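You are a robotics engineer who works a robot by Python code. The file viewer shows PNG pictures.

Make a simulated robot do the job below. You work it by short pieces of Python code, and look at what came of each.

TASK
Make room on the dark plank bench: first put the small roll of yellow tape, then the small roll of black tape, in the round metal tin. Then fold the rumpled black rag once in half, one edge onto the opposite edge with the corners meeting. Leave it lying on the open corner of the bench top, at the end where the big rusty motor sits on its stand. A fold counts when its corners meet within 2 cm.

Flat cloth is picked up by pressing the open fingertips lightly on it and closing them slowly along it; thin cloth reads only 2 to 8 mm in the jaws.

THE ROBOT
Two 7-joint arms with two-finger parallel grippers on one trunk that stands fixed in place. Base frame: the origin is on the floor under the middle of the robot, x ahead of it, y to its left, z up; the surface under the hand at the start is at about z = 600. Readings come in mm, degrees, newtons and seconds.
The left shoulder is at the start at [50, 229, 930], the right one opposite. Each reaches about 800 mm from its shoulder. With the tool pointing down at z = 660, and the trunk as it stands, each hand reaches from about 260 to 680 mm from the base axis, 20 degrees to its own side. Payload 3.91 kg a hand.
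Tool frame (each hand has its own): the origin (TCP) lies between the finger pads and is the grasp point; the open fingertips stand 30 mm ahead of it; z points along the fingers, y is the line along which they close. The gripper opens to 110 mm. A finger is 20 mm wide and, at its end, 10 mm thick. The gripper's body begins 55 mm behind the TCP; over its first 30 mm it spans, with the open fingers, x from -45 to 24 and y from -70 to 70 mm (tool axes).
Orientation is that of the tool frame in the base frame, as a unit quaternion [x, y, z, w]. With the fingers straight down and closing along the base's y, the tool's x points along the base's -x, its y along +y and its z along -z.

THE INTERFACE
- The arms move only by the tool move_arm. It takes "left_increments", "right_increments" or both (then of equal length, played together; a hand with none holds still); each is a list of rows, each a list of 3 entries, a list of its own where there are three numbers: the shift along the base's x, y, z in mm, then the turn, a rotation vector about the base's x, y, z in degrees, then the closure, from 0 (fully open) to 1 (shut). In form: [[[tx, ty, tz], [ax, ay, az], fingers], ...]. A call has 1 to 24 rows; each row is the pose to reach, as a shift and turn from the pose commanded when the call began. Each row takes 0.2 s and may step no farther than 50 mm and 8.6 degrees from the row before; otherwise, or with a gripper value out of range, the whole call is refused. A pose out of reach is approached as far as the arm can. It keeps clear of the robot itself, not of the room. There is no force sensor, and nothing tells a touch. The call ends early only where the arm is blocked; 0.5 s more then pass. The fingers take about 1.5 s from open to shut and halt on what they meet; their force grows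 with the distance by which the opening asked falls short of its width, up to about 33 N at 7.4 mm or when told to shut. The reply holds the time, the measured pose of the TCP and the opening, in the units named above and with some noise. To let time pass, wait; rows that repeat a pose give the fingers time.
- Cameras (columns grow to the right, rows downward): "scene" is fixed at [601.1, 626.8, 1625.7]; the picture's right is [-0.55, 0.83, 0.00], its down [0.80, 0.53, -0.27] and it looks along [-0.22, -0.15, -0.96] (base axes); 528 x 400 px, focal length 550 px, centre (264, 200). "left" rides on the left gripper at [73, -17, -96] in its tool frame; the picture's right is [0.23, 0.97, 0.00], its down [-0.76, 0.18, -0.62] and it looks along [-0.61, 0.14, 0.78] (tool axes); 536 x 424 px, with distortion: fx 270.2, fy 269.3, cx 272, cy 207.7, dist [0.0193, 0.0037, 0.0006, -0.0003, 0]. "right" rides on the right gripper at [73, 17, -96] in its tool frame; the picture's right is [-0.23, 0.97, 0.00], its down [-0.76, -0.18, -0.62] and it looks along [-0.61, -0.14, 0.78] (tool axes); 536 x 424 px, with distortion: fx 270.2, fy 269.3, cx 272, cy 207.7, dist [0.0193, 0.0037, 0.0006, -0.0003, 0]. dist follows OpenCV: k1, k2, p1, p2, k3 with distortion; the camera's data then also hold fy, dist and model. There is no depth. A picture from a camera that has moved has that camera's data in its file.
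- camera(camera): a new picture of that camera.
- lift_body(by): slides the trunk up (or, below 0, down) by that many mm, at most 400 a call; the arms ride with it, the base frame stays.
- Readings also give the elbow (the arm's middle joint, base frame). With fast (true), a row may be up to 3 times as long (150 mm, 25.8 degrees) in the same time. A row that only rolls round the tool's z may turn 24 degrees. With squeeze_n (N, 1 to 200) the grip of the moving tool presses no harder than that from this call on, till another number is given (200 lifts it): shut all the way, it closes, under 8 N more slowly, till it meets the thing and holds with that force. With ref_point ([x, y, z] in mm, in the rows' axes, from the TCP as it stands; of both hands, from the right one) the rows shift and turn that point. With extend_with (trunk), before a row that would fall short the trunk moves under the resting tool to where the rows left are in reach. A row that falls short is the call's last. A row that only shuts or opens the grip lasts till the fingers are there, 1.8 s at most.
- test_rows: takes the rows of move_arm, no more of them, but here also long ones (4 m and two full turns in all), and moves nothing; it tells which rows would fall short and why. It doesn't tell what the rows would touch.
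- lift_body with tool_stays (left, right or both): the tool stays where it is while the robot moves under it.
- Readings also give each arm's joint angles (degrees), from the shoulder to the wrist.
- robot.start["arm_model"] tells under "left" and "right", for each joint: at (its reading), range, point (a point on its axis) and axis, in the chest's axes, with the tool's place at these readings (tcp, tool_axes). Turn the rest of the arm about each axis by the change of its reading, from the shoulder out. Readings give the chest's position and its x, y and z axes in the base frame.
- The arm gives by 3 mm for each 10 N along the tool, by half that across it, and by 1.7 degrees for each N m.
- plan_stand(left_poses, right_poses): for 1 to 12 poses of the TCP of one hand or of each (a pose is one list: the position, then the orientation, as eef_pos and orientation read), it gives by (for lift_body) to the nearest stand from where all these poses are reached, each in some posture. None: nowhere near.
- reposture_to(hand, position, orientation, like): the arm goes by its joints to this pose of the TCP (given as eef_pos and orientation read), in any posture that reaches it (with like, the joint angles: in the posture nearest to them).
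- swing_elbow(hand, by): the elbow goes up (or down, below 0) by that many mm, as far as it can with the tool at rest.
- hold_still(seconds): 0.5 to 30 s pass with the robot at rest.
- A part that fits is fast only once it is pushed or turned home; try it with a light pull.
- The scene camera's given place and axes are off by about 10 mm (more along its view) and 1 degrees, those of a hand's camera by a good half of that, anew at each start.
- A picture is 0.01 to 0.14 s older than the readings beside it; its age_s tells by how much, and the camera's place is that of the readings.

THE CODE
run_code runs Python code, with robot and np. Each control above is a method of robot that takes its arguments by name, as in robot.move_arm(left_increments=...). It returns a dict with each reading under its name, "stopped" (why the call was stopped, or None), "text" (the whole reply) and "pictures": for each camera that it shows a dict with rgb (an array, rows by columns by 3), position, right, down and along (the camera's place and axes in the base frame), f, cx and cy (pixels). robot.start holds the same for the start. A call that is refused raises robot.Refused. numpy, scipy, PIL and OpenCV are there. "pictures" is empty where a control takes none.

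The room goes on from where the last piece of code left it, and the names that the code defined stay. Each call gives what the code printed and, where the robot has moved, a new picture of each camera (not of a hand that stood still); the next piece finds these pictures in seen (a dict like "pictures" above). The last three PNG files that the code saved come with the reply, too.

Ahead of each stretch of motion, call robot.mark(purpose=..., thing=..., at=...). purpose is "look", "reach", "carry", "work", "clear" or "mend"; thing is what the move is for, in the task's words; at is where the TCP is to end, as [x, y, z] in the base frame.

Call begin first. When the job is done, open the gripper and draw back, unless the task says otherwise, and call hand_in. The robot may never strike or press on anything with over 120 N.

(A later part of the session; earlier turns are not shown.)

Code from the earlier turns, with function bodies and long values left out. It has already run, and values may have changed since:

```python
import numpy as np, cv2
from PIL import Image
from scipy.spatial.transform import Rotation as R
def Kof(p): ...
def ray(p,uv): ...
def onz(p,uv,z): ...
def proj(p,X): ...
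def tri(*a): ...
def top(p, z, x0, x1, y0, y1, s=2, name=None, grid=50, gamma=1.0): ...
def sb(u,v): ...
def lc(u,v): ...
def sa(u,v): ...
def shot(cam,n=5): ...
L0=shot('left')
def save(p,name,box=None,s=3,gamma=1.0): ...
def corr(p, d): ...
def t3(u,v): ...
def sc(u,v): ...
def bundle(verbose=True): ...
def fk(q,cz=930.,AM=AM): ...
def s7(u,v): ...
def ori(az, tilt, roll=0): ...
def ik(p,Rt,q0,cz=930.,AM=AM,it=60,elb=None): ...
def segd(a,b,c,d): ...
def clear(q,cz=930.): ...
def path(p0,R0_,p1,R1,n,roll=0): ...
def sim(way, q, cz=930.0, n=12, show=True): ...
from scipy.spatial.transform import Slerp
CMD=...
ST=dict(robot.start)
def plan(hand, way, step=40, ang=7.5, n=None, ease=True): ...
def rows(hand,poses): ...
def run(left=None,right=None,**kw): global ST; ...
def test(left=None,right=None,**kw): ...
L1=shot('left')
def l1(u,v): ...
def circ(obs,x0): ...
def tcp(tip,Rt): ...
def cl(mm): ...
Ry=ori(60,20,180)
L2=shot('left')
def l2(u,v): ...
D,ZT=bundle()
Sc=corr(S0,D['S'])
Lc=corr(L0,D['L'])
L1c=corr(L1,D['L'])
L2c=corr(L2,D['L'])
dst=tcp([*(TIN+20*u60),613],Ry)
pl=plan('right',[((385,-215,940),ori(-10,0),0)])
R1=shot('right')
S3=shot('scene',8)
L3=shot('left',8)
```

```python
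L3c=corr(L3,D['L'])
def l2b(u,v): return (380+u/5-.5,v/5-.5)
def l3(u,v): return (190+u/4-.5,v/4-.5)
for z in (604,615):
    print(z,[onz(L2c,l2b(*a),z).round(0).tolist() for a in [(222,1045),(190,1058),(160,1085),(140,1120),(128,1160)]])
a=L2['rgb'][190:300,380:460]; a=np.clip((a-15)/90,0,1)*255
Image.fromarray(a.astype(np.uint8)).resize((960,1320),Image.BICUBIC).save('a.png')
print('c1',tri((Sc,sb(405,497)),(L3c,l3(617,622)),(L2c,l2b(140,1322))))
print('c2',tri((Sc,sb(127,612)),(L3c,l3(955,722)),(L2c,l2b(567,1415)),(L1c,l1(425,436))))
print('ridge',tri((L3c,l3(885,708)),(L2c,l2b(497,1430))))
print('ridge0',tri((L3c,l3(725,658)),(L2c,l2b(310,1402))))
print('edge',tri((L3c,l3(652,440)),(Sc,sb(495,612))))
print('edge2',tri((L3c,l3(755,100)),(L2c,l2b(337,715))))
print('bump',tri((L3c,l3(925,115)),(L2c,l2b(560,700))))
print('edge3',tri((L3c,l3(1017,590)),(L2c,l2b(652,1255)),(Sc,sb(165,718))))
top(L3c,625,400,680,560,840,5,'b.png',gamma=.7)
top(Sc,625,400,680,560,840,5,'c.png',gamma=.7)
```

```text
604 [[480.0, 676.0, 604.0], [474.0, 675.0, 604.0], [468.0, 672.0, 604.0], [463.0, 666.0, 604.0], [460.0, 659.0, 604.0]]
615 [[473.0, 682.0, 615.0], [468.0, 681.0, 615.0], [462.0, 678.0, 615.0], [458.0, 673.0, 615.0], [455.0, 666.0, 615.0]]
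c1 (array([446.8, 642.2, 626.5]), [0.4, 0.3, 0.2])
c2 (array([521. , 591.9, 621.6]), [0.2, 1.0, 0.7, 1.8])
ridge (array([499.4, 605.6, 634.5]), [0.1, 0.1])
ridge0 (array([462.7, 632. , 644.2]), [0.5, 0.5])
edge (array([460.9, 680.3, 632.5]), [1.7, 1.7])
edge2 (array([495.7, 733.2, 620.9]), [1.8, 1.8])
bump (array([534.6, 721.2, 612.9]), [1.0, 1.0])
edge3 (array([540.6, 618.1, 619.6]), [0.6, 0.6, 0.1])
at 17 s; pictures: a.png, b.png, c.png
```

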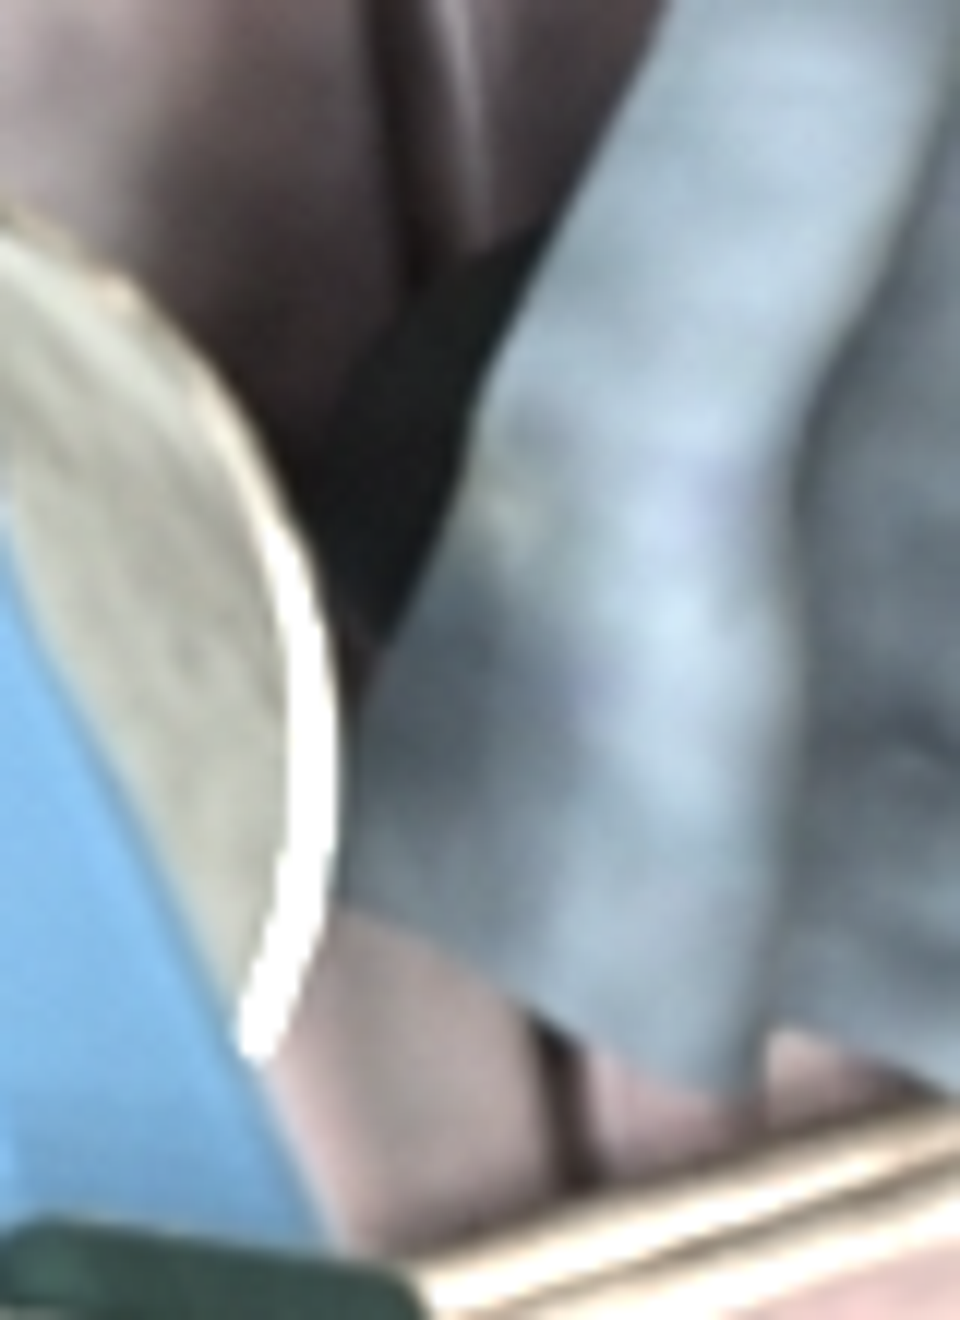

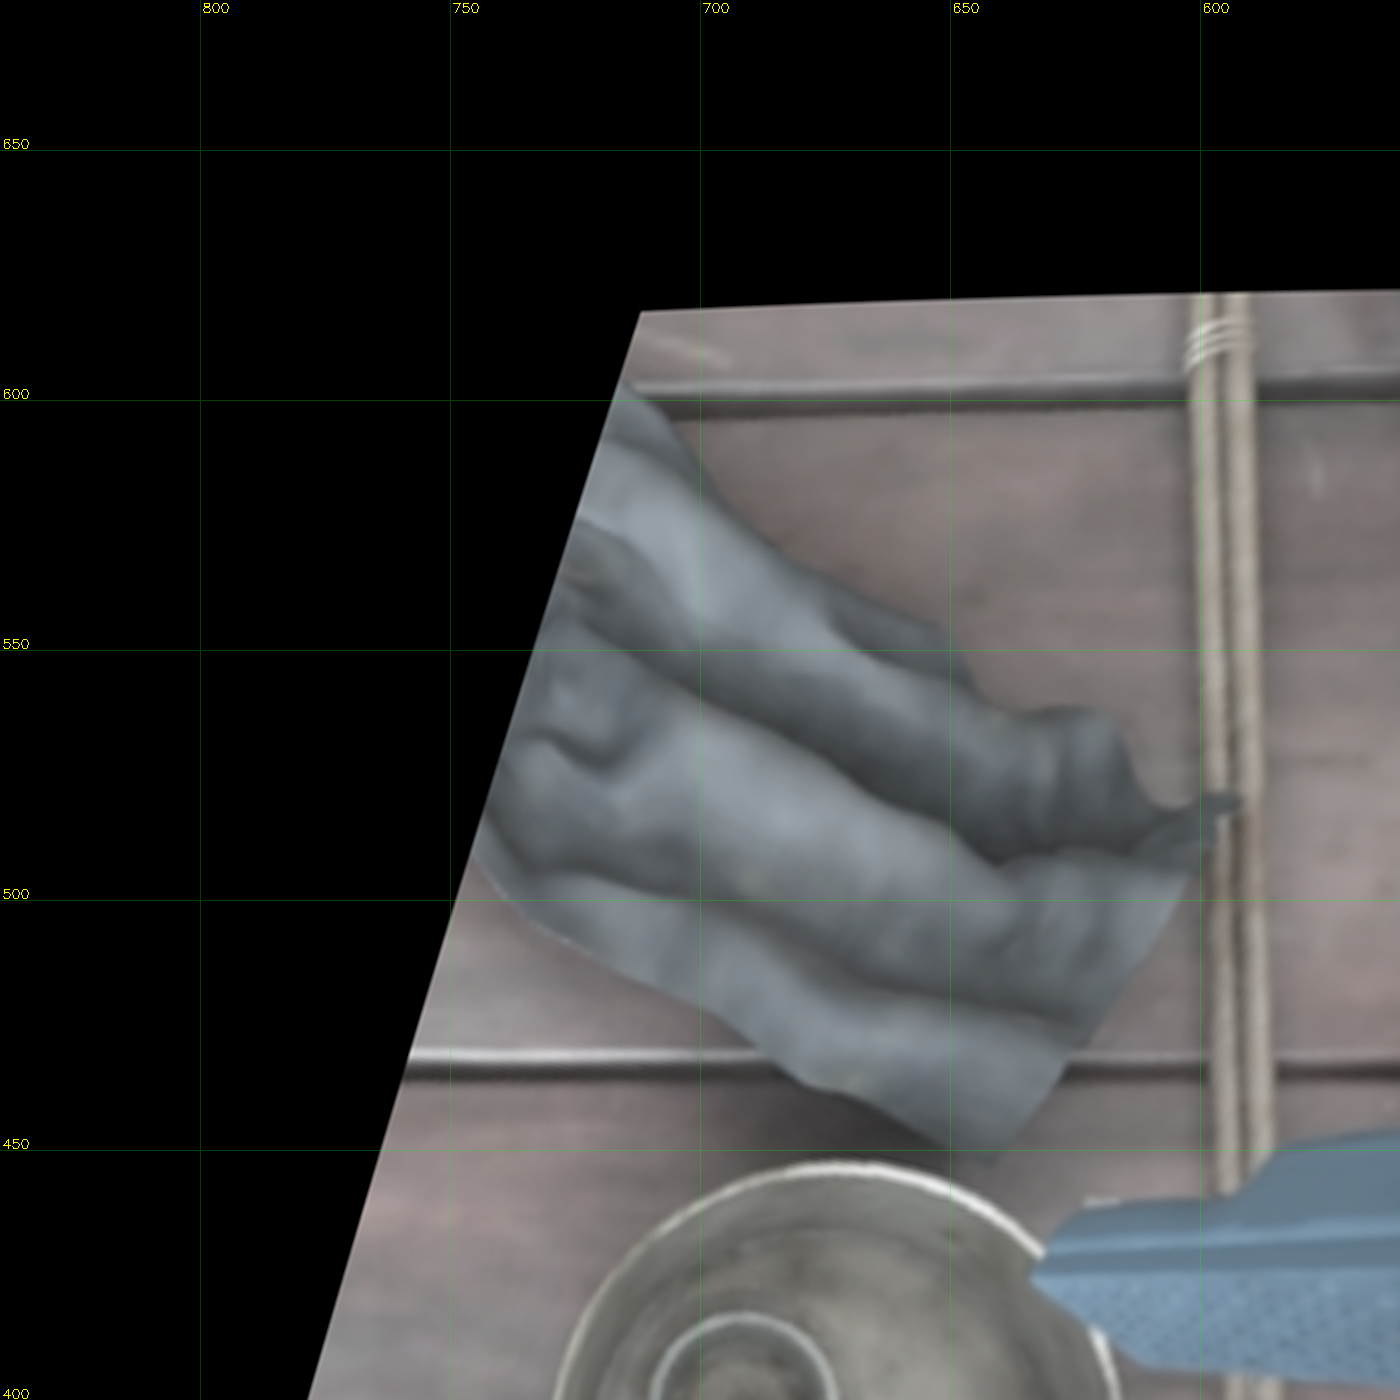

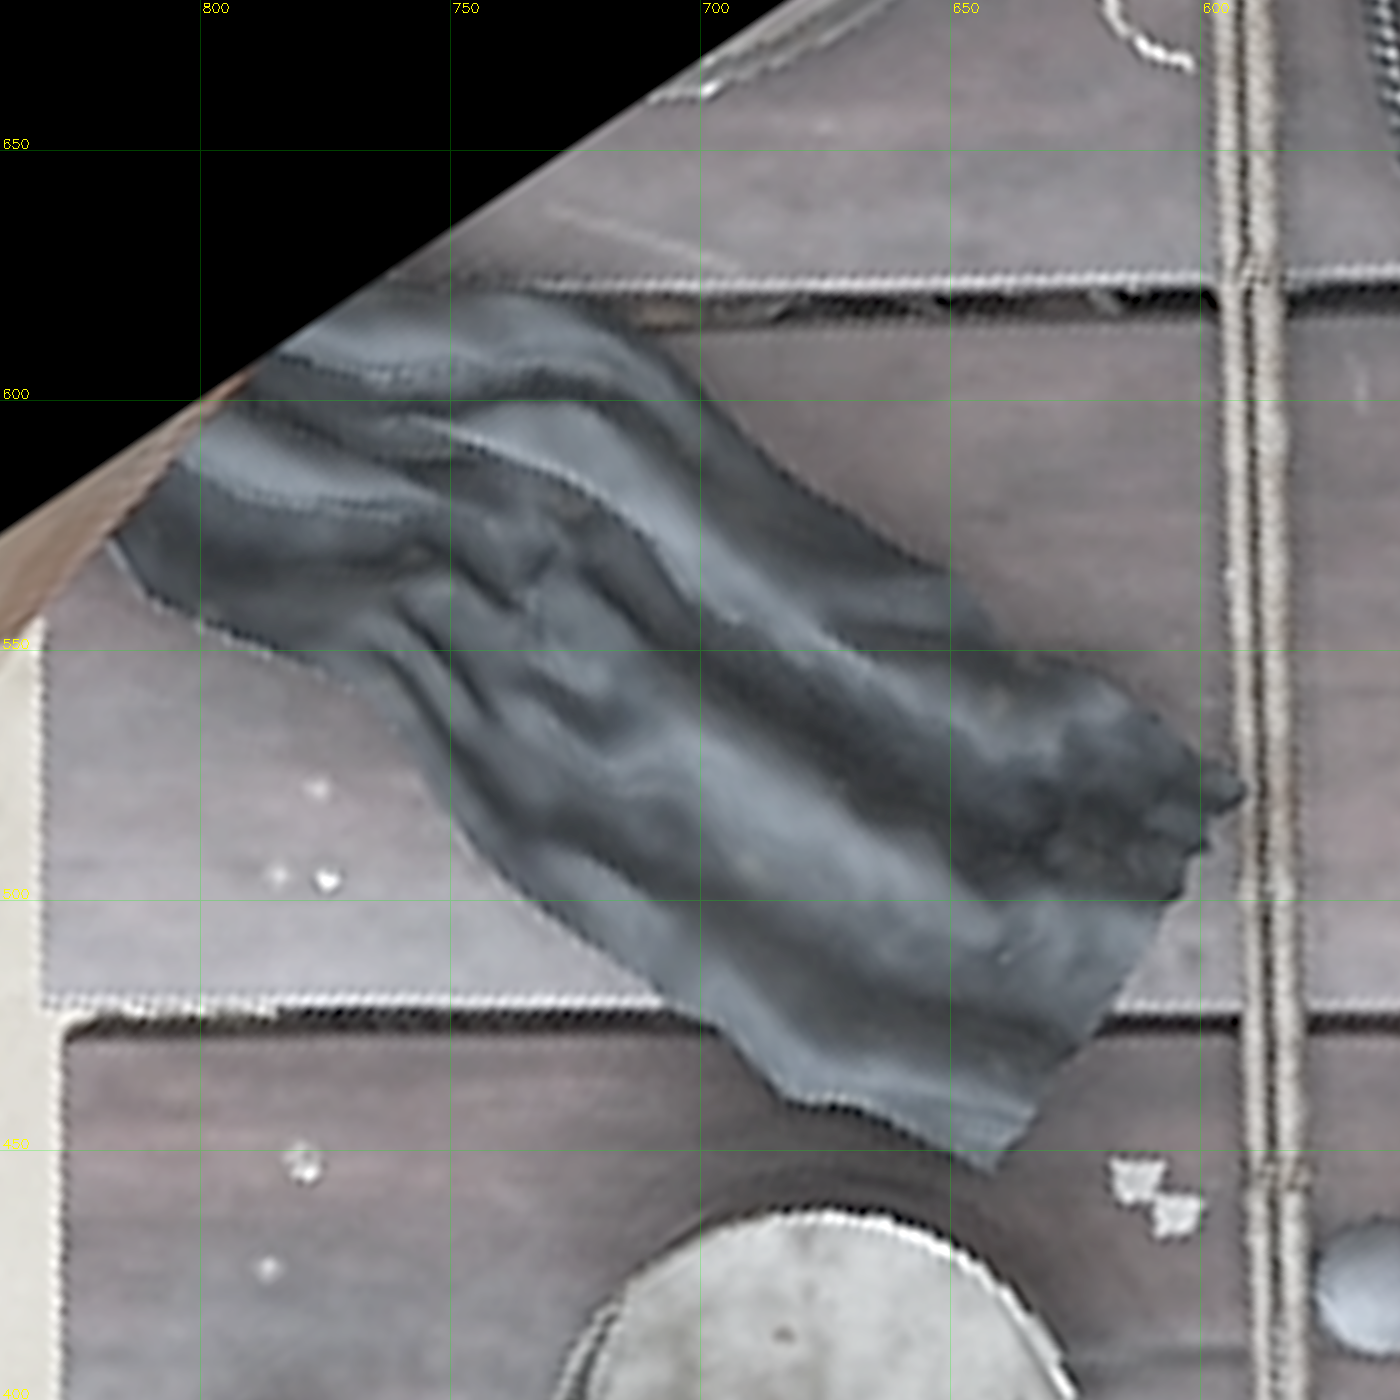

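```python
def l1f(u,v): return (u,v)
save(L1,'a.png',(0,0,220,200),6,.7)
print('counter near-top',tri((Sc,s7(490,1103)),(L3c,l3(1087,1207))))
print('counter b',tri((Sc,s7(550,1040)),(L3c,l3(893,1082))))
# yellow wire: scene rays against the left camera's curve
wl=np.array([lc(*a) for a in [(490,282),(560,310),(620,350),(680,425),(740,520),(790,625),(825,720),(850,820),(868,900)]])
def curve_tri(pA,uvs,pB,curve):
    cs=np.vstack([np.linspace(a,b,20) for a,b in zip(curve[:-1],curve[1:])])
    for uv in uvs:
        best=min((tri((pA,uv),(pB,tuple(c))) for c in cs),key=lambda t:t[1][0]); print(best)
curve_tri(Sc,[s7(*a) for a in [(800,688),(940,805),(975,740),(950,690),(900,650),(830,622),(760,610)]],Lc,wl)
print('stator',tri((Sc,(1457/3,378/3)),(L2c,(10,203))))
print('knee',[onz(Sc,(205,100),z).round() for z in (250,350,450)])
save(L3,'b.png',(330,60,480,200),9,.6)
```

```text
counter near-top (array([494.6, 509.1, 691.8]), [0.3, 0.3])
counter b (array([474. , 512.7, 650.8]), [8.3, 8.3])
(array([343.4, 503.6, 608.3]), [0.0, 0.0])
(array([354. , 554.2, 625.4]), [0.0, 0.0])
(array([381.3, 565.4, 799.4]), [0.0, 0.0])
(array([348.7, 546.4, 706.4]), [0.0, 0.0])
(array([336.1, 526.6, 667.9]), [0.0, 0.0])
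(array([334.1, 505. , 647.4]), [0.0, 0.0])
(array([336.8, 489.7, 639.5]), [3.8, 3.8])
stator (array([-185.5,  786.3,  225.4]), [4.5, 4.5])
knee [array([178., 126., 250.]), array([210., 163., 350.]), array([241., 199., 450.])]
at 17 s; pictures: a.png, b.png
```

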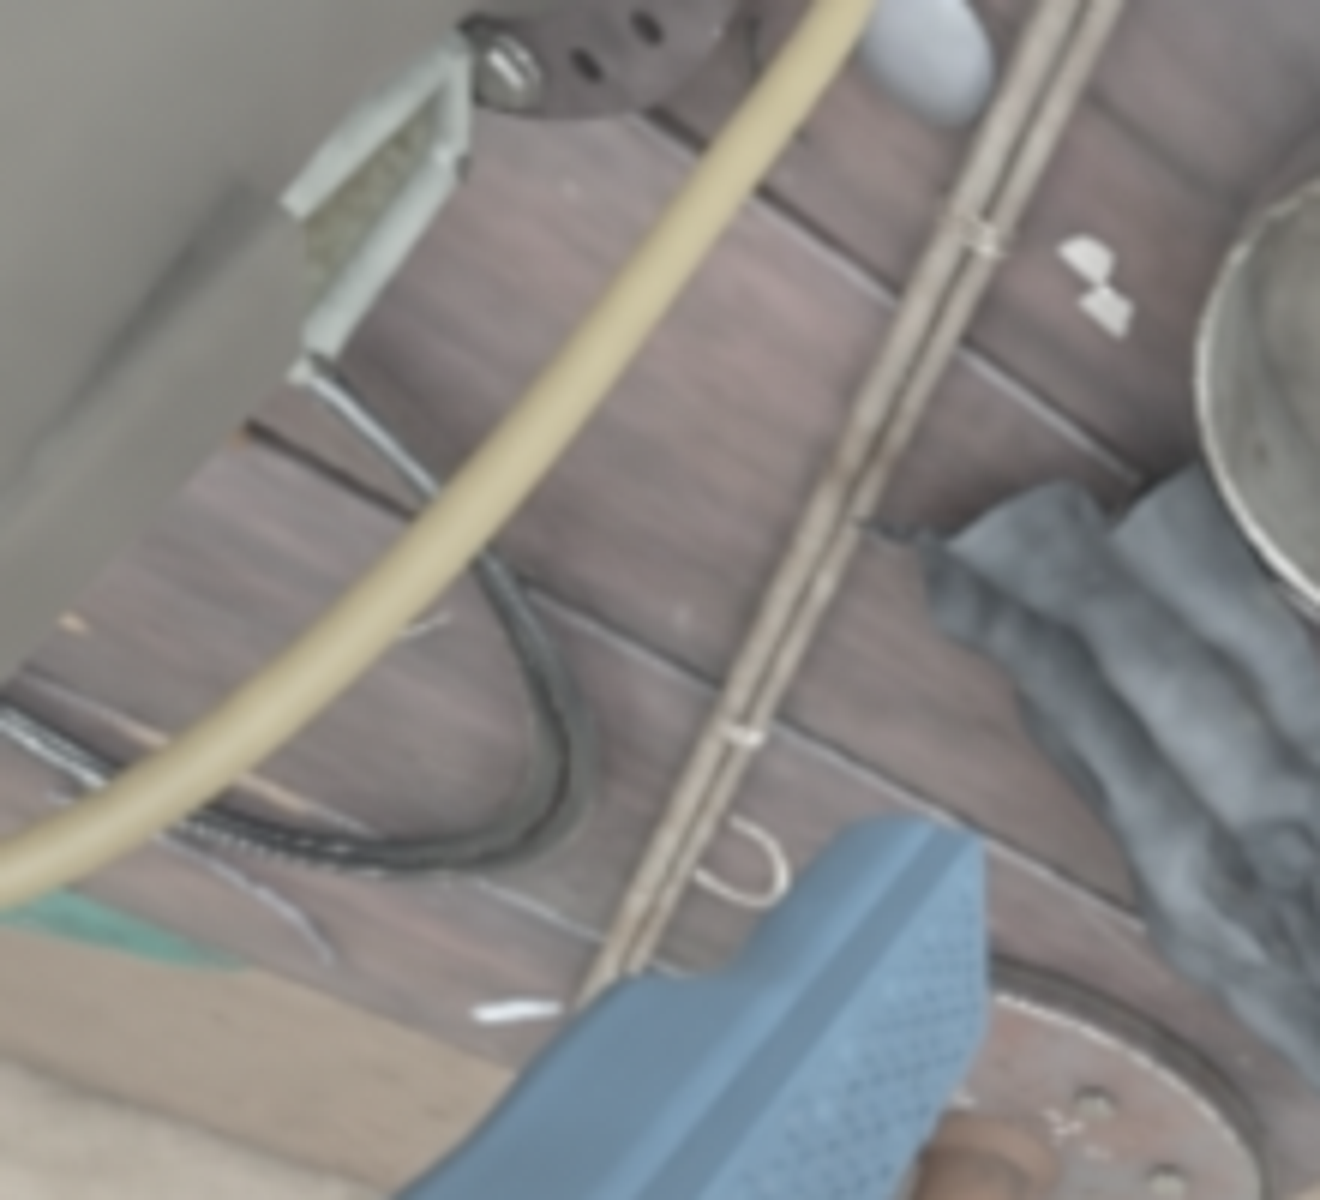

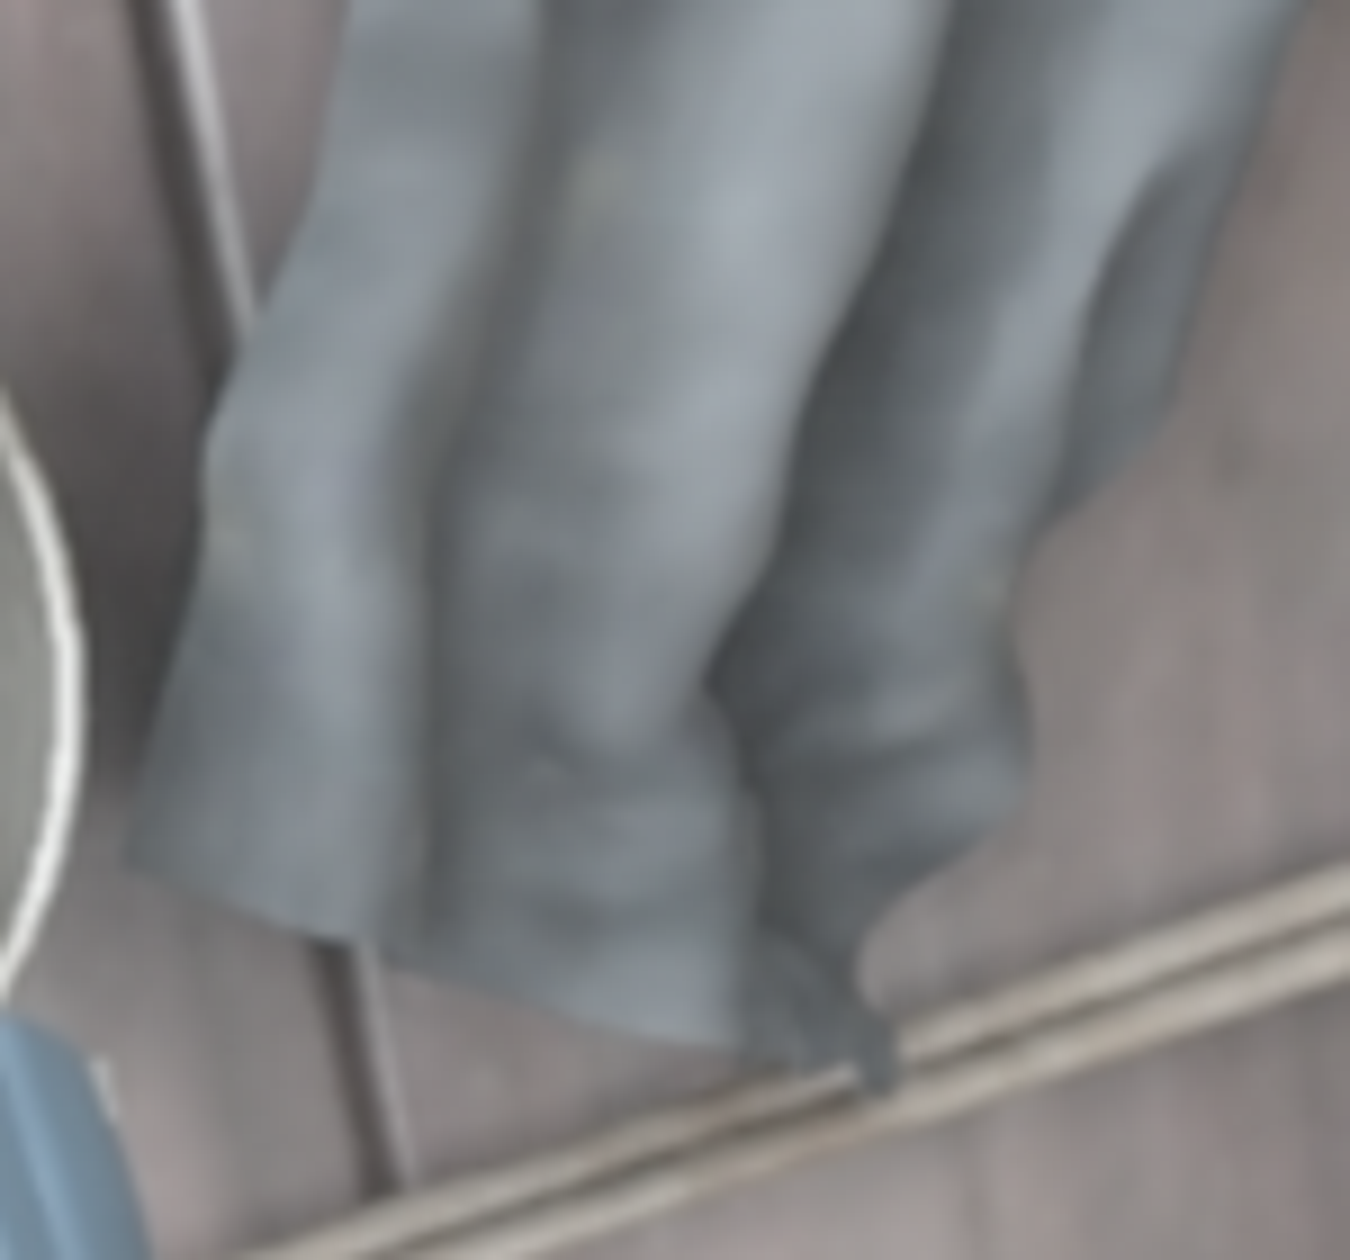

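```python
def l1b(u,v): return (u/6-.5,v/6-.5)
def l3b(u,v): return (330+u/9-.5,60+v/9-.5)
e3=np.array([l3b(*a) for a in [(130,860),(240,915),(350,945),(430,975),(560,1015),(730,1050),(810,1065),(850,1062),(885,1092)]])
print('edge');curve_tri(L1c,[l1b(*a) for a in [(1195,465),(1150,495),(1112,530),(1090,500),(1065,480),(1000,507),(948,548),(915,540),(880,530),(860,522)]],L3c,e3)
w1=np.array([l1b(*a) for a in [(850,0),(720,195),(580,380),(440,555),(280,705),(140,805),(0,880)]])
print('wire');curve_tri(Sc,[s7(*a) for a in [(975,740),(970,710),(950,685),(900,650),(830,622),(760,610)]],L1c,w1)
print('counter',tri((L1c,l1b(300,372)),(L3c,l3(1087,1207))),tri((L1c,l1b(462,168)),(L3c,l3(893,1082))))
```

```text
edge
(array([448.1, 641.5, 621.4]), [0.3, 0.3])
(array([453.3, 636.2, 633. ]), [0.0, 0.0])
(array([459.5, 632.6, 643.4]), [0.1, 0.1])
(array([466.3, 627.2, 630.8]), [0.0, 0.0])
(array([473. , 621.8, 621.7]), [0.1, 0.1])
(array([485.7, 613.1, 628.1]), [0.1, 0.1])
(array([496.4, 608. , 638.1]), [0.1, 0.1])
(array([506. , 601.9, 631.6]), [0.0, 0.0])
(array([518.2, 595.1, 622.4]), [0.0, 0.0])
(array([521.9, 590.8, 619.8]), [0.0, 0.0])
wire
(array([362.8, 560.2, 731.4]), [0.0, 0.0])
(array([370.1, 559.1, 777.6]), [0.0, 0.0])
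(array([379.5, 555.9, 819.6]), [0.1, 0.1])
(array([389.5, 546.7, 857. ]), [0.0, 0.0])
(array([394.9, 537.6, 862.3]), [5.5, 5.5])
(array([401.2, 530.1, 859.8]), [11.5, 11.5])
counter (array([496.7, 507.1, 691.3]), [1.5, 1.5]) (array([486. , 507.4, 636. ]), [0.4, 0.4])
at 17 s; pictures: none, as the robot has not moved
```

```python
OBS=[((312,467,863),(330,468,863),8),((335,468,863),(350,470,863),28),((360,472,863),(385,474,863),38),((415,477,863),(450,480,863),52),((490,480,915),(550,490,915),14),((485,490,640),(495,490,700),25),((435,478,610),(440,480,840),45),((354,554,625),(368,560,770),4),((368,560,770),(390,547,857),4)]
def lean(yaw,laz,tilt):
    # camera-on-far-side hand with heading yaw, then leaned by tilt toward azimuth laz
    return R.from_rotvec(np.radians(tilt)*np.array([np.sin(np.radians(laz)),-np.cos(np.radians(laz)),0]))*ori(yaw,0,180)
def body_pts(tip,Rt,op=40):
    p=tcp(tip,Rt)
    L=[[x,y,z] for x in(-24,24) for y in(-66,66) for z in(-55,-105)]+[[-45,y,z] for y in(-18,18) for z in(-55,-105)]+[[x,y,z] for x in(65,100) for y in(-35,-3) for z in(-85,-125)]
    return p+Rt.apply(L)
def chk(way,q=None,cz=930.,n=6):
    q=np.array(ST['left_joint angles'] if q is None else q,float); p0,r0=fk(q,cz)[:2]; r0=R.from_matrix(r0)
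    for tip,Rt in way:
        p1=tcp(tip,Rt); sl=Slerp([0,1],R.concatenate([r0,Rt]))
        for s in np.linspace(0,1,n+1)[1:]: q,e=ik(p0+(p1-p0)*s,sl(s),q,cz)
        p0,r0=p1,Rt; t,Rm,P,A=fk(q,cz); B=body_pts(tip,Rt)
        bc=min(segd(b,b,c,d)-r for b in B for c,d,r in OBS)
        print(np.round(tip),'q',q.round(),'e',round(e,1),'elb',P[3].round(),'wr',P[5].round(),'clr',clear(q,cz),'body',round(bc),'lowz',B[:,2].min().round())
    return q
for t in (10,15):
    q=chk([((490,625,680),lean(72,-15,t)),((498,618,615),lean(72,-15,t))])
for yaw,laz,t in [(30,60,20),(30,60,35),(30,90,30),(30,30,35),(20,90,35),(40,60,25),(20,120,30)]:
    print(yaw,laz,t); chk([((400,720,700),lean(55,40,20)),((305,790,630),lean(yaw,laz,t))],q)
```

```text
[490 625 680] q [  61.   65.  -43.   48.   74.  -88. -130.] e 0.0 elb [184. 503. 872.] wr [453. 635. 897.] clr [125, 56, 102] body 62 lowz 752.0
[498 618 615] q [  55.   61.  -44.   44.   75.  -80. -132.] e 0.0 elb [193. 492. 849.] wr [461. 628. 832.] clr [114, 30, 100] body 59 lowz 687.0
[490 625 680] q [  57.   69.  -43.   53.   81.  -83. -130.] e 0.0 elb [163. 513. 873.] wr [435. 640. 893.] clr [148, 68, 101] body 60 lowz 745.0
[498 618 615] q [  51.   65.  -44.   48.   81.  -75. -131.] e 0.0 elb [173. 503. 850.] wr [443. 633. 828.] clr [136, 44, 97] body 59 lowz 680.0
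30 60 20
[400 720 700] q [  42.   89.  -45.   67.   84.  -67. -146.] e 0.0 elb [ 73. 539. 925.] wr [342. 672. 907.] clr [243, 138, 133] body 80 lowz 763.0
[305 790 630] q [  38.   94.  -65.   60.   97.  -51. -172.] e 34.4 elb [ 54. 539. 939.] wr [267. 724. 837.] clr [262, 199, 198] body 139 lowz 691.0
30 60 35
[400 720 700] q [  42.   89.  -45.   67.   84.  -67. -146.] e 0.0 elb [ 73. 539. 925.] wr [342. 672. 907.] clr [243, 138, 133] body 80 lowz 763.0
[305 790 630] q [  27.  102.  -68.   76.   78.  -29. -153.] e 0.0 elb [ 36. 536. 974.] wr [242. 681. 810.] clr [282, 175, 175] body 125 lowz 669.0
30 90 30
[400 720 700] q [  42.   89.  -45.   67.   84.  -67. -146.] e 0.0 elb [ 73. 539. 925.] wr [342. 672. 907.] clr [243, 138, 133] body 80 lowz 763.0
[305 790 630] q [  31.   92.  -56.   67.   70.  -58. -161.] e 0.0 elb [ 63. 539. 930.] wr [305. 680. 821.] clr [253, 140, 140] body 110 lowz 669.0
30 30 35
[400 720 700] q [  42.   89.  -45.   67.   84.  -67. -146.] e 0.0 elb [ 73. 539. 925.] wr [342. 672. 907.] clr [243, 138, 133] body 80 lowz 763.0
[305 790 630] q [ 119.  109. -128.   67.   92.  -43. -172.] e 71.1 elb [-19. 527. 877.] wr [196. 726. 810.] clr [303, 238, 225] body 160 lowz 674.0
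20 90 35
[400 720 700] q [  42.   89.  -45.   67.   84.  -67. -146.] e 0.0 elb [ 73. 539. 925.] wr [342. 672. 907.] clr [243, 138, 133] body 80 lowz 763.0
[305 790 630] q [  30.   93.  -57.   72.   62.  -57. -163.] e 0.0 elb [ 61. 539. 933.] wr [305. 664. 810.] clr [255, 124, 124] body 108 lowz 659.0
40 60 25
[400 720 700] q [  42.   89.  -45.   67.   84.  -67. -146.] e 0.0 elb [ 73. 539. 925.] wr [342. 672. 907.] clr [243, 138, 133] body 80 lowz 763.0
[305 790 630] q [  30.   98.  -63.   66.   96.  -42. -165.] e 0.0 elb [ 46. 539. 955.] wr [259. 709. 829.] clr [271, 190, 189] body 131 lowz 687.0
20 120 30
[400 720 700] q [  42.   89.  -45.   67.   84.  -67. -146.] e 0.0 elb [ 73. 539. 925.] wr [342. 672. 907.] clr [243, 138, 133] body 80 lowz 763.0
[305 790 630] q [  72.   79.  -92.   50.   69.  -75. -172.] e 34.7 elb [123. 530. 906.] wr [360. 694. 820.] clr [195, 125, 137] body 110 lowz 669.0
at 17 s; pictures: none, as the robot has not moved
```

```python
Rg=lean(155,-25,24)
q=chk([((450,660,715),lean(110,10,20)),((505,636,660),Rg),((515,631,609),Rg),((510,640,670),Rg),((420,715,700),lean(125,20,20)),((350,775,660),lean(100,50,20)),((300,790,625),lean(95,50,25))])
pre=tcp([503,637,665],Rg)
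pl=plan('left',[(tcp([445,662,715],lean(110,10,20)),lean(110,10,20),cl(50)),(pre,Rg,cl(42))],ang=7.5)
print(len(pl)); test(pl)
```

```text
[450 660 715] q [ 50.  83. -45.  67.  87. -73. -88.] e 0.0 elb [ 97. 535. 909.] wr [376. 647. 922.] clr [220, 113, 100] body 47 lowz 771.0
[505 636 660] q [ 57.  66. -43.  41.  89. -77. -58.] e 0.0 elb [174. 506. 866.] wr [424. 674. 861.] clr [135, 81, 124] body 58 lowz 724.0
[515 631 609] q [ 55.  60. -43.  33.  89. -72. -62.] e 0.0 elb [194. 491. 847.] wr [434. 669. 810.] clr [114, 57, 124] body 60 lowz 673.0
[510 640 670] q [ 60.  64. -44.  38.  88. -79. -59.] e 0.0 elb [185. 502. 870.] wr [429. 678. 871.] clr [124, 80, 130] body 64 lowz 734.0
[420 715 700] q [ 47.  85. -46.  59.  89. -69. -82.] e 0.0 elb [ 90. 536. 912.] wr [349. 689. 907.] clr [226, 148, 142] body 86 lowz 756.0
[350 775 660] q [  38.   91.  -53.   58.   92.  -59. -111.] e 0.0 elb [ 67. 539. 928.] wr [302. 717. 867.] clr [249, 183, 181] body 137 lowz 717.0
[300 790 625] q [  31.   99.  -68.   65.  106.  -37. -118.] e 0.0 elb [ 41. 538. 959.] wr [240. 719. 824.] clr [275, 207, 204] body 162 lowz 675.0
15
every row is in reach
at 17 s; pictures: scene
```

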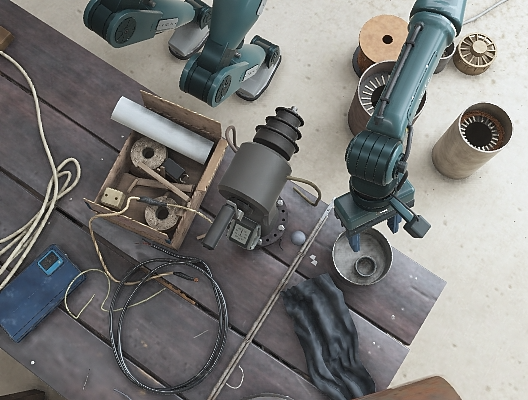

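```python
Rg=lean(155,-23,27)
pre=tcp([503,637,662],Rg)
pl=plan('left',[(tcp([440,662,712],lean(110,10,22)),lean(110,10,22),cl(50)),(pre,Rg,cl(42))],ang=7.5)
robot.mark(purpose='reach',thing='rumpled black rag',at=pre.round().tolist())
r=run(pl,squeeze_n=200)
print(clear(ST['left_joint angles']))
L4=shot('left');S4=shot('scene')
save(L4,'a.png',(60,0,500,300),3,.7); save(S4,'b.png',(240,60,460,330),5,.8)
```

```text
left [490.5, 642.1, 689.4] err [ 0.  -0.2  0.7] 0.2 open 42.2 q [55.6, 70.0, -48.7, 45.2, 98.1, -71.8, -57.5] elb [157.0, 517.3, 873.1]
t 20.9 stopped None chest [-0.5, 0.5, 929.5]
[155, 93, 121]
at 21 s; pictures: scene, left, a.png, b.png
```

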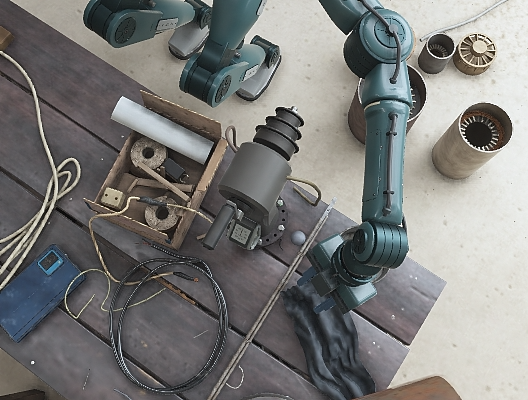

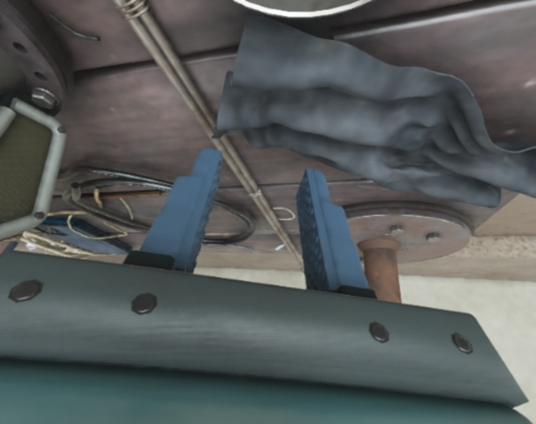

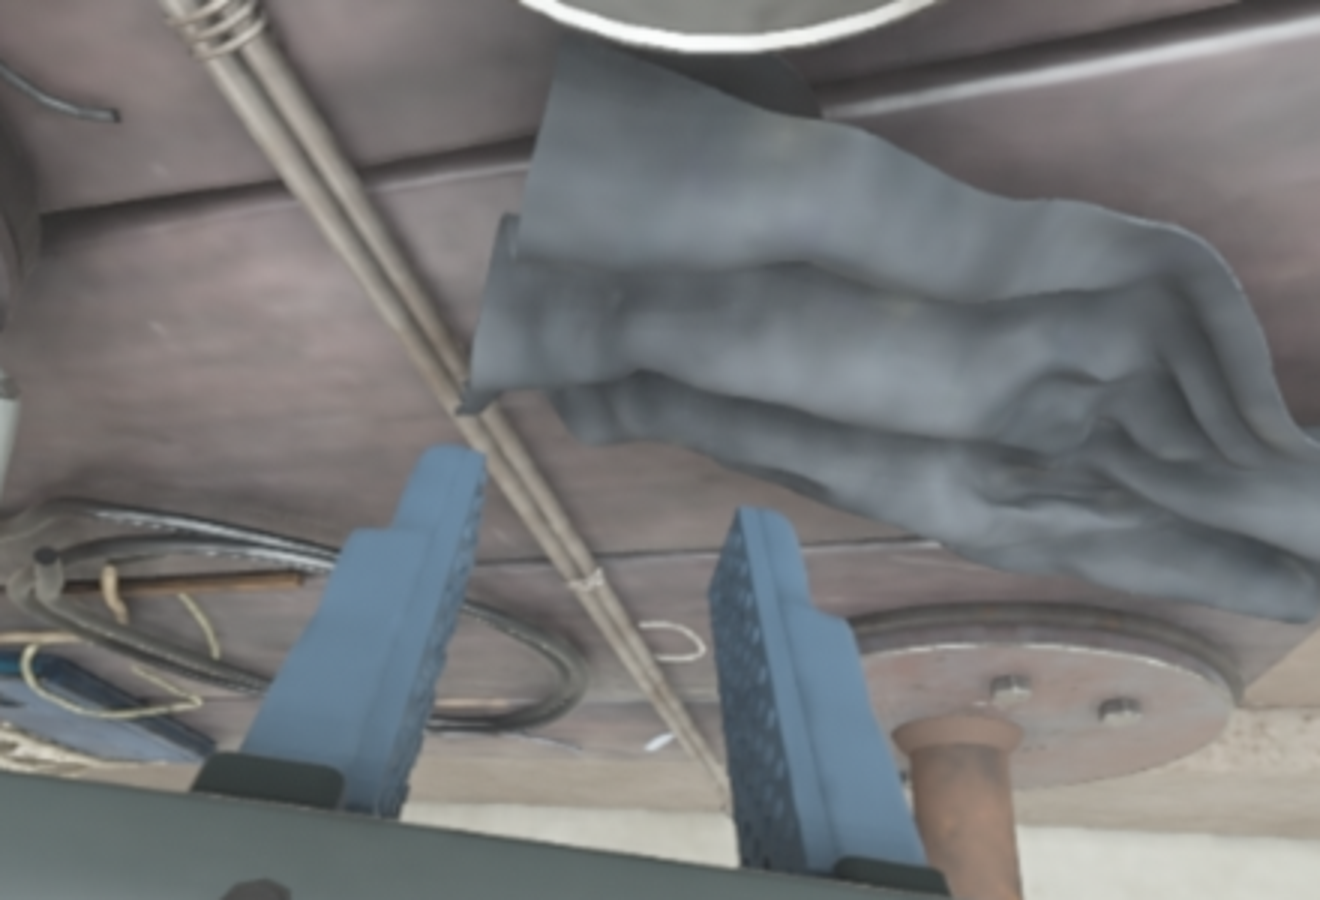

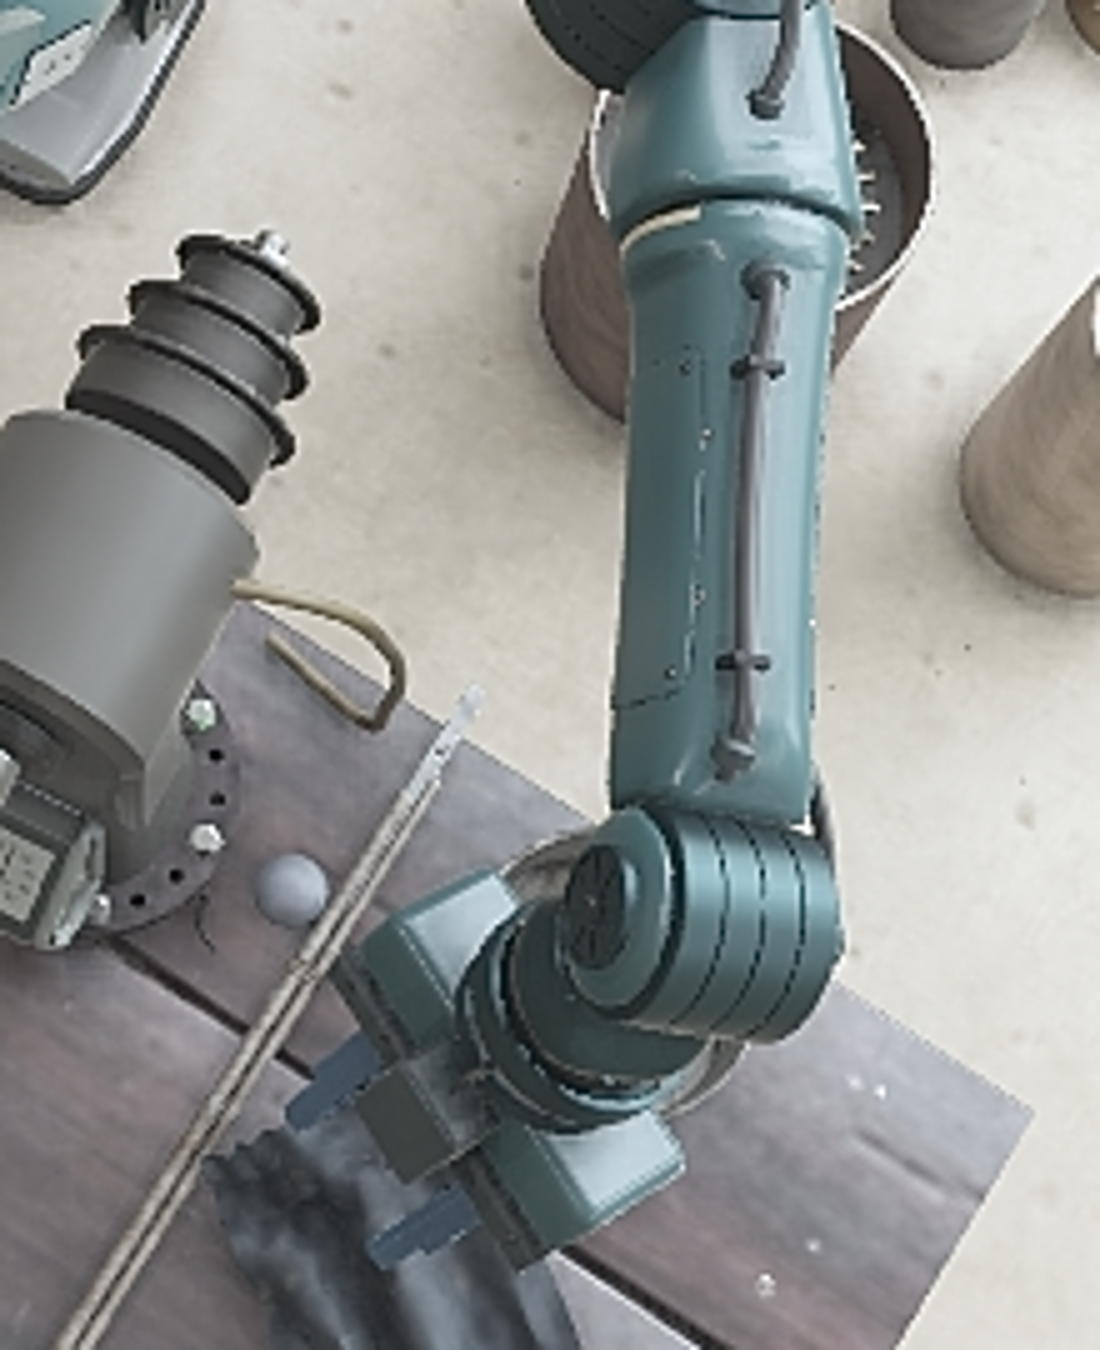

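```python
g=tcp([517,631,609.5],Rg)
robot.mark(purpose='reach',thing='rumpled black rag',at=g.round().tolist())
pl=plan('left',[(g+[0,0,22],Rg,cl(40)),(g,Rg,cl(40))],step=14)
pl+=[(g,Rg,cl(o)) for o in (33,26,19,12,5,0)]
r=run(pl)
L5=shot('left');S5=shot('scene')
save(L5,'a.png',(60,0,500,300),3,.7); save(S5,'b.png',(240,200,460,400),5,.8)
```

```text
left [505.3, 635.7, 637.4] err [ 0.8 -0.6  1.2] 0.2 open 2.4 q [53.7, 63.2, -48.0, 36.6, 97.4, -67.8, -62.5] elb [178.5, 499.7, 850.9]
t 25.0 stopped None chest [-0.5, 0.5, 929.5]
at 25 s; pictures: scene, left, a.png, b.png
```

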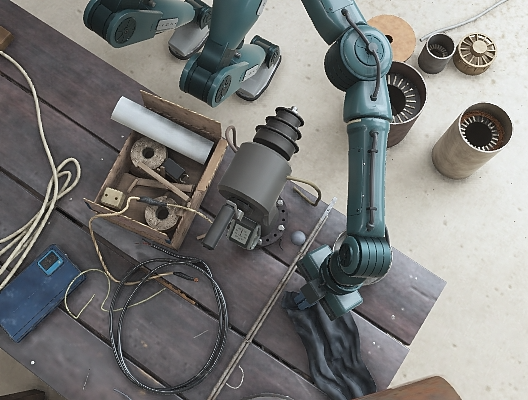

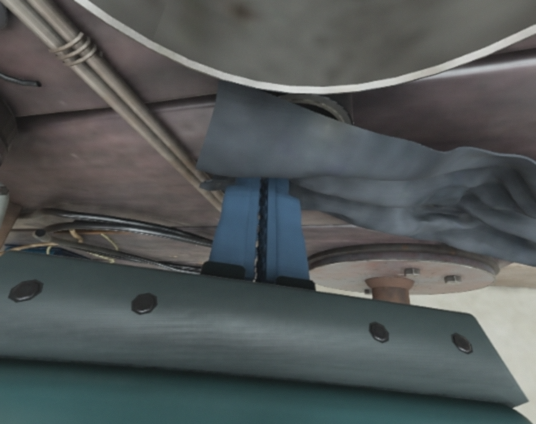

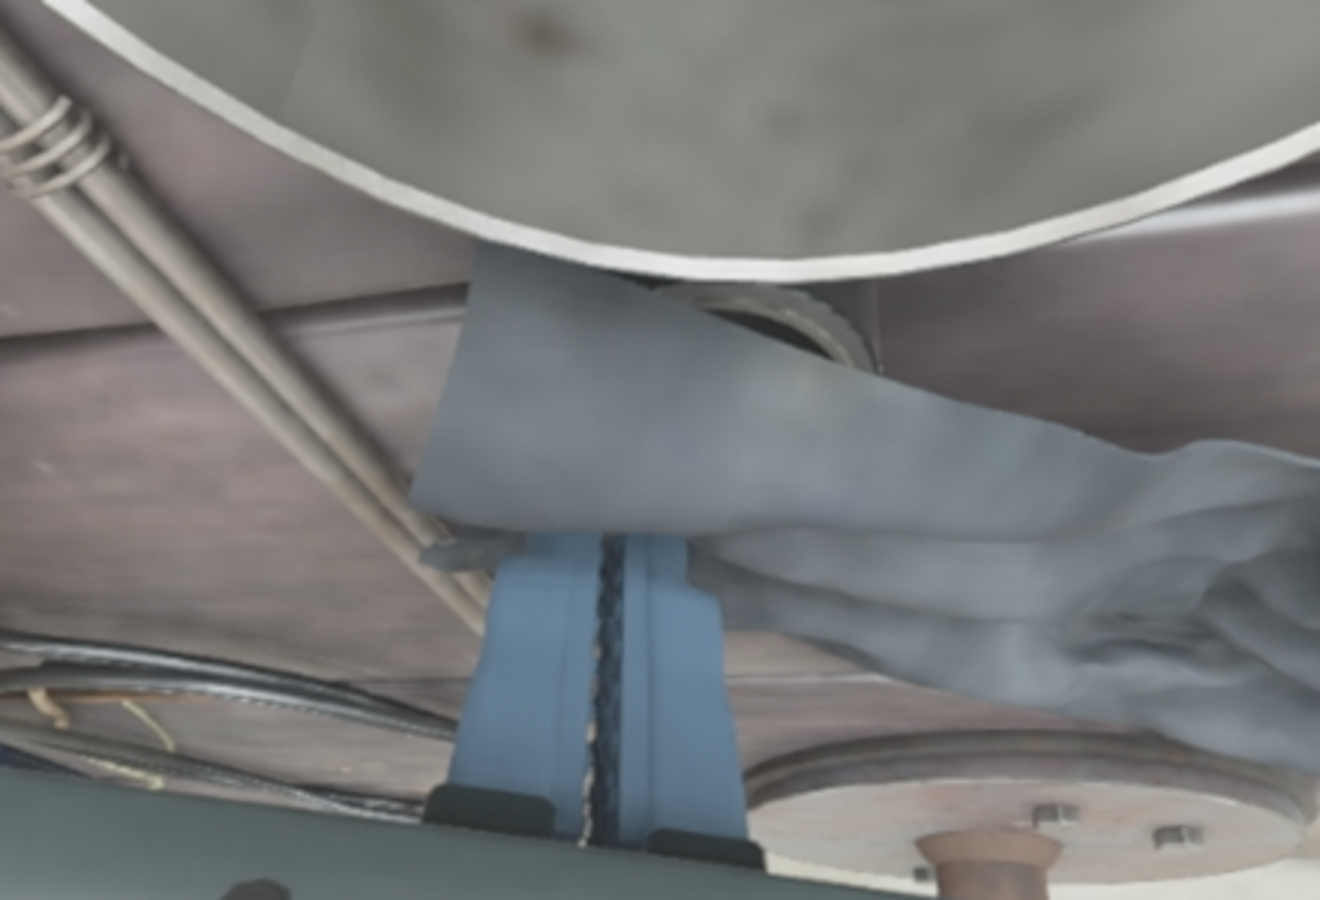

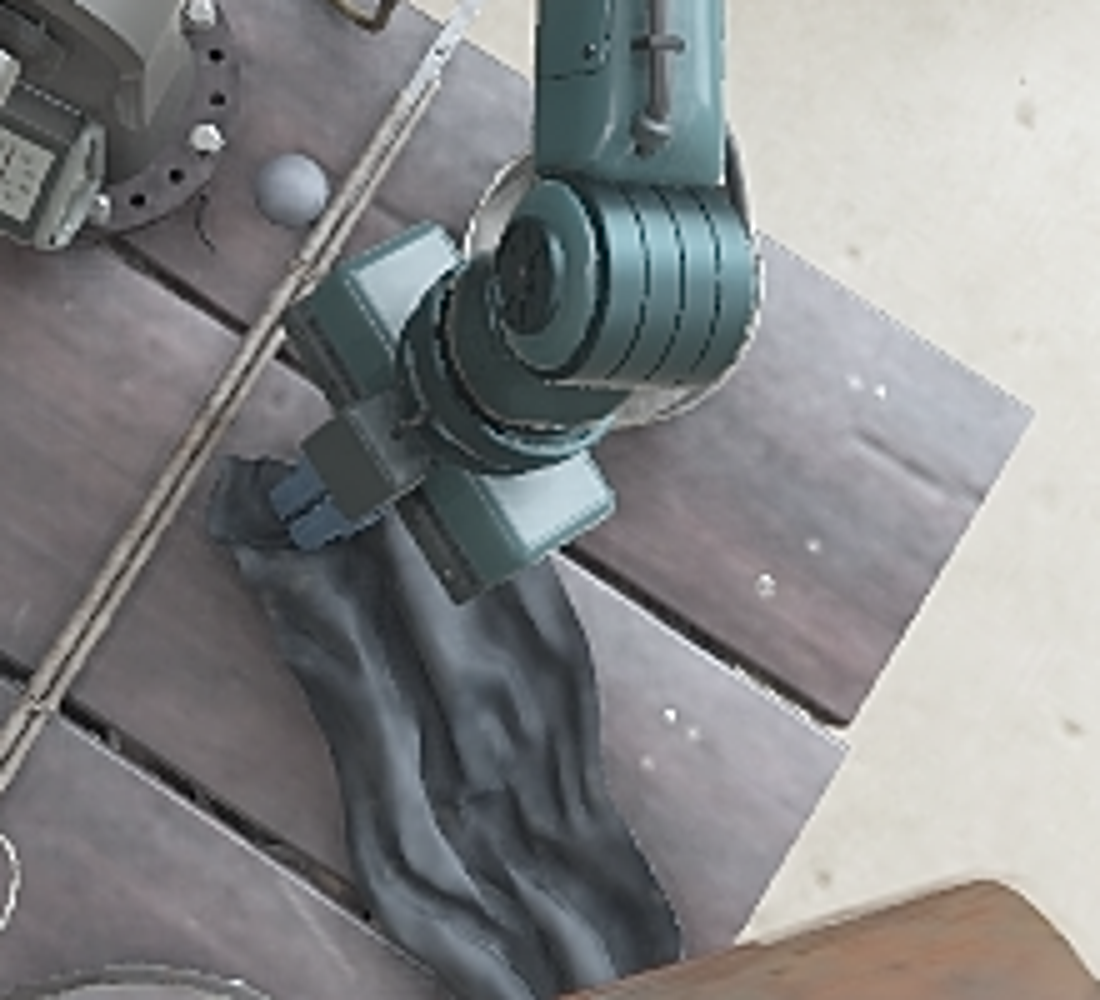

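```python
R1_=lean(155,-23,27);R2_=lean(132,5,22)
w=[(tcp([514,637,660],R1_),R1_,None),(tcp([495,655,690],lean(147,-15,25)),lean(147,-15,25),None),(tcp([455,695,695],R2_),R2_,None)]
pl=plan('left',w,step=22,ang=5)
print(len(pl))
robot.mark(purpose='carry',thing='rumpled black rag',at=w[-1][0].round().tolist())
r=run(pl)
L6=shot('left');S6=shot('scene')
save(L6,'a.png',(0,0,536,300),3,.7); save(S6,'b.png',(240,200,460,400),5,.8)
```

```text
9
left [443.4, 693.2, 722.1] err [-0.4 -0.8 -0.7] 0.3 open 2.3 q [53.6, 79.0, -48.1, 53.7, 90.1, -70.9, -77.1] elb [118.9, 530.6, 897.4]
t 27.3 stopped None chest [-0.6, 0.5, 929.5]
at 28 s; pictures: scene, left, a.png, b.png
```

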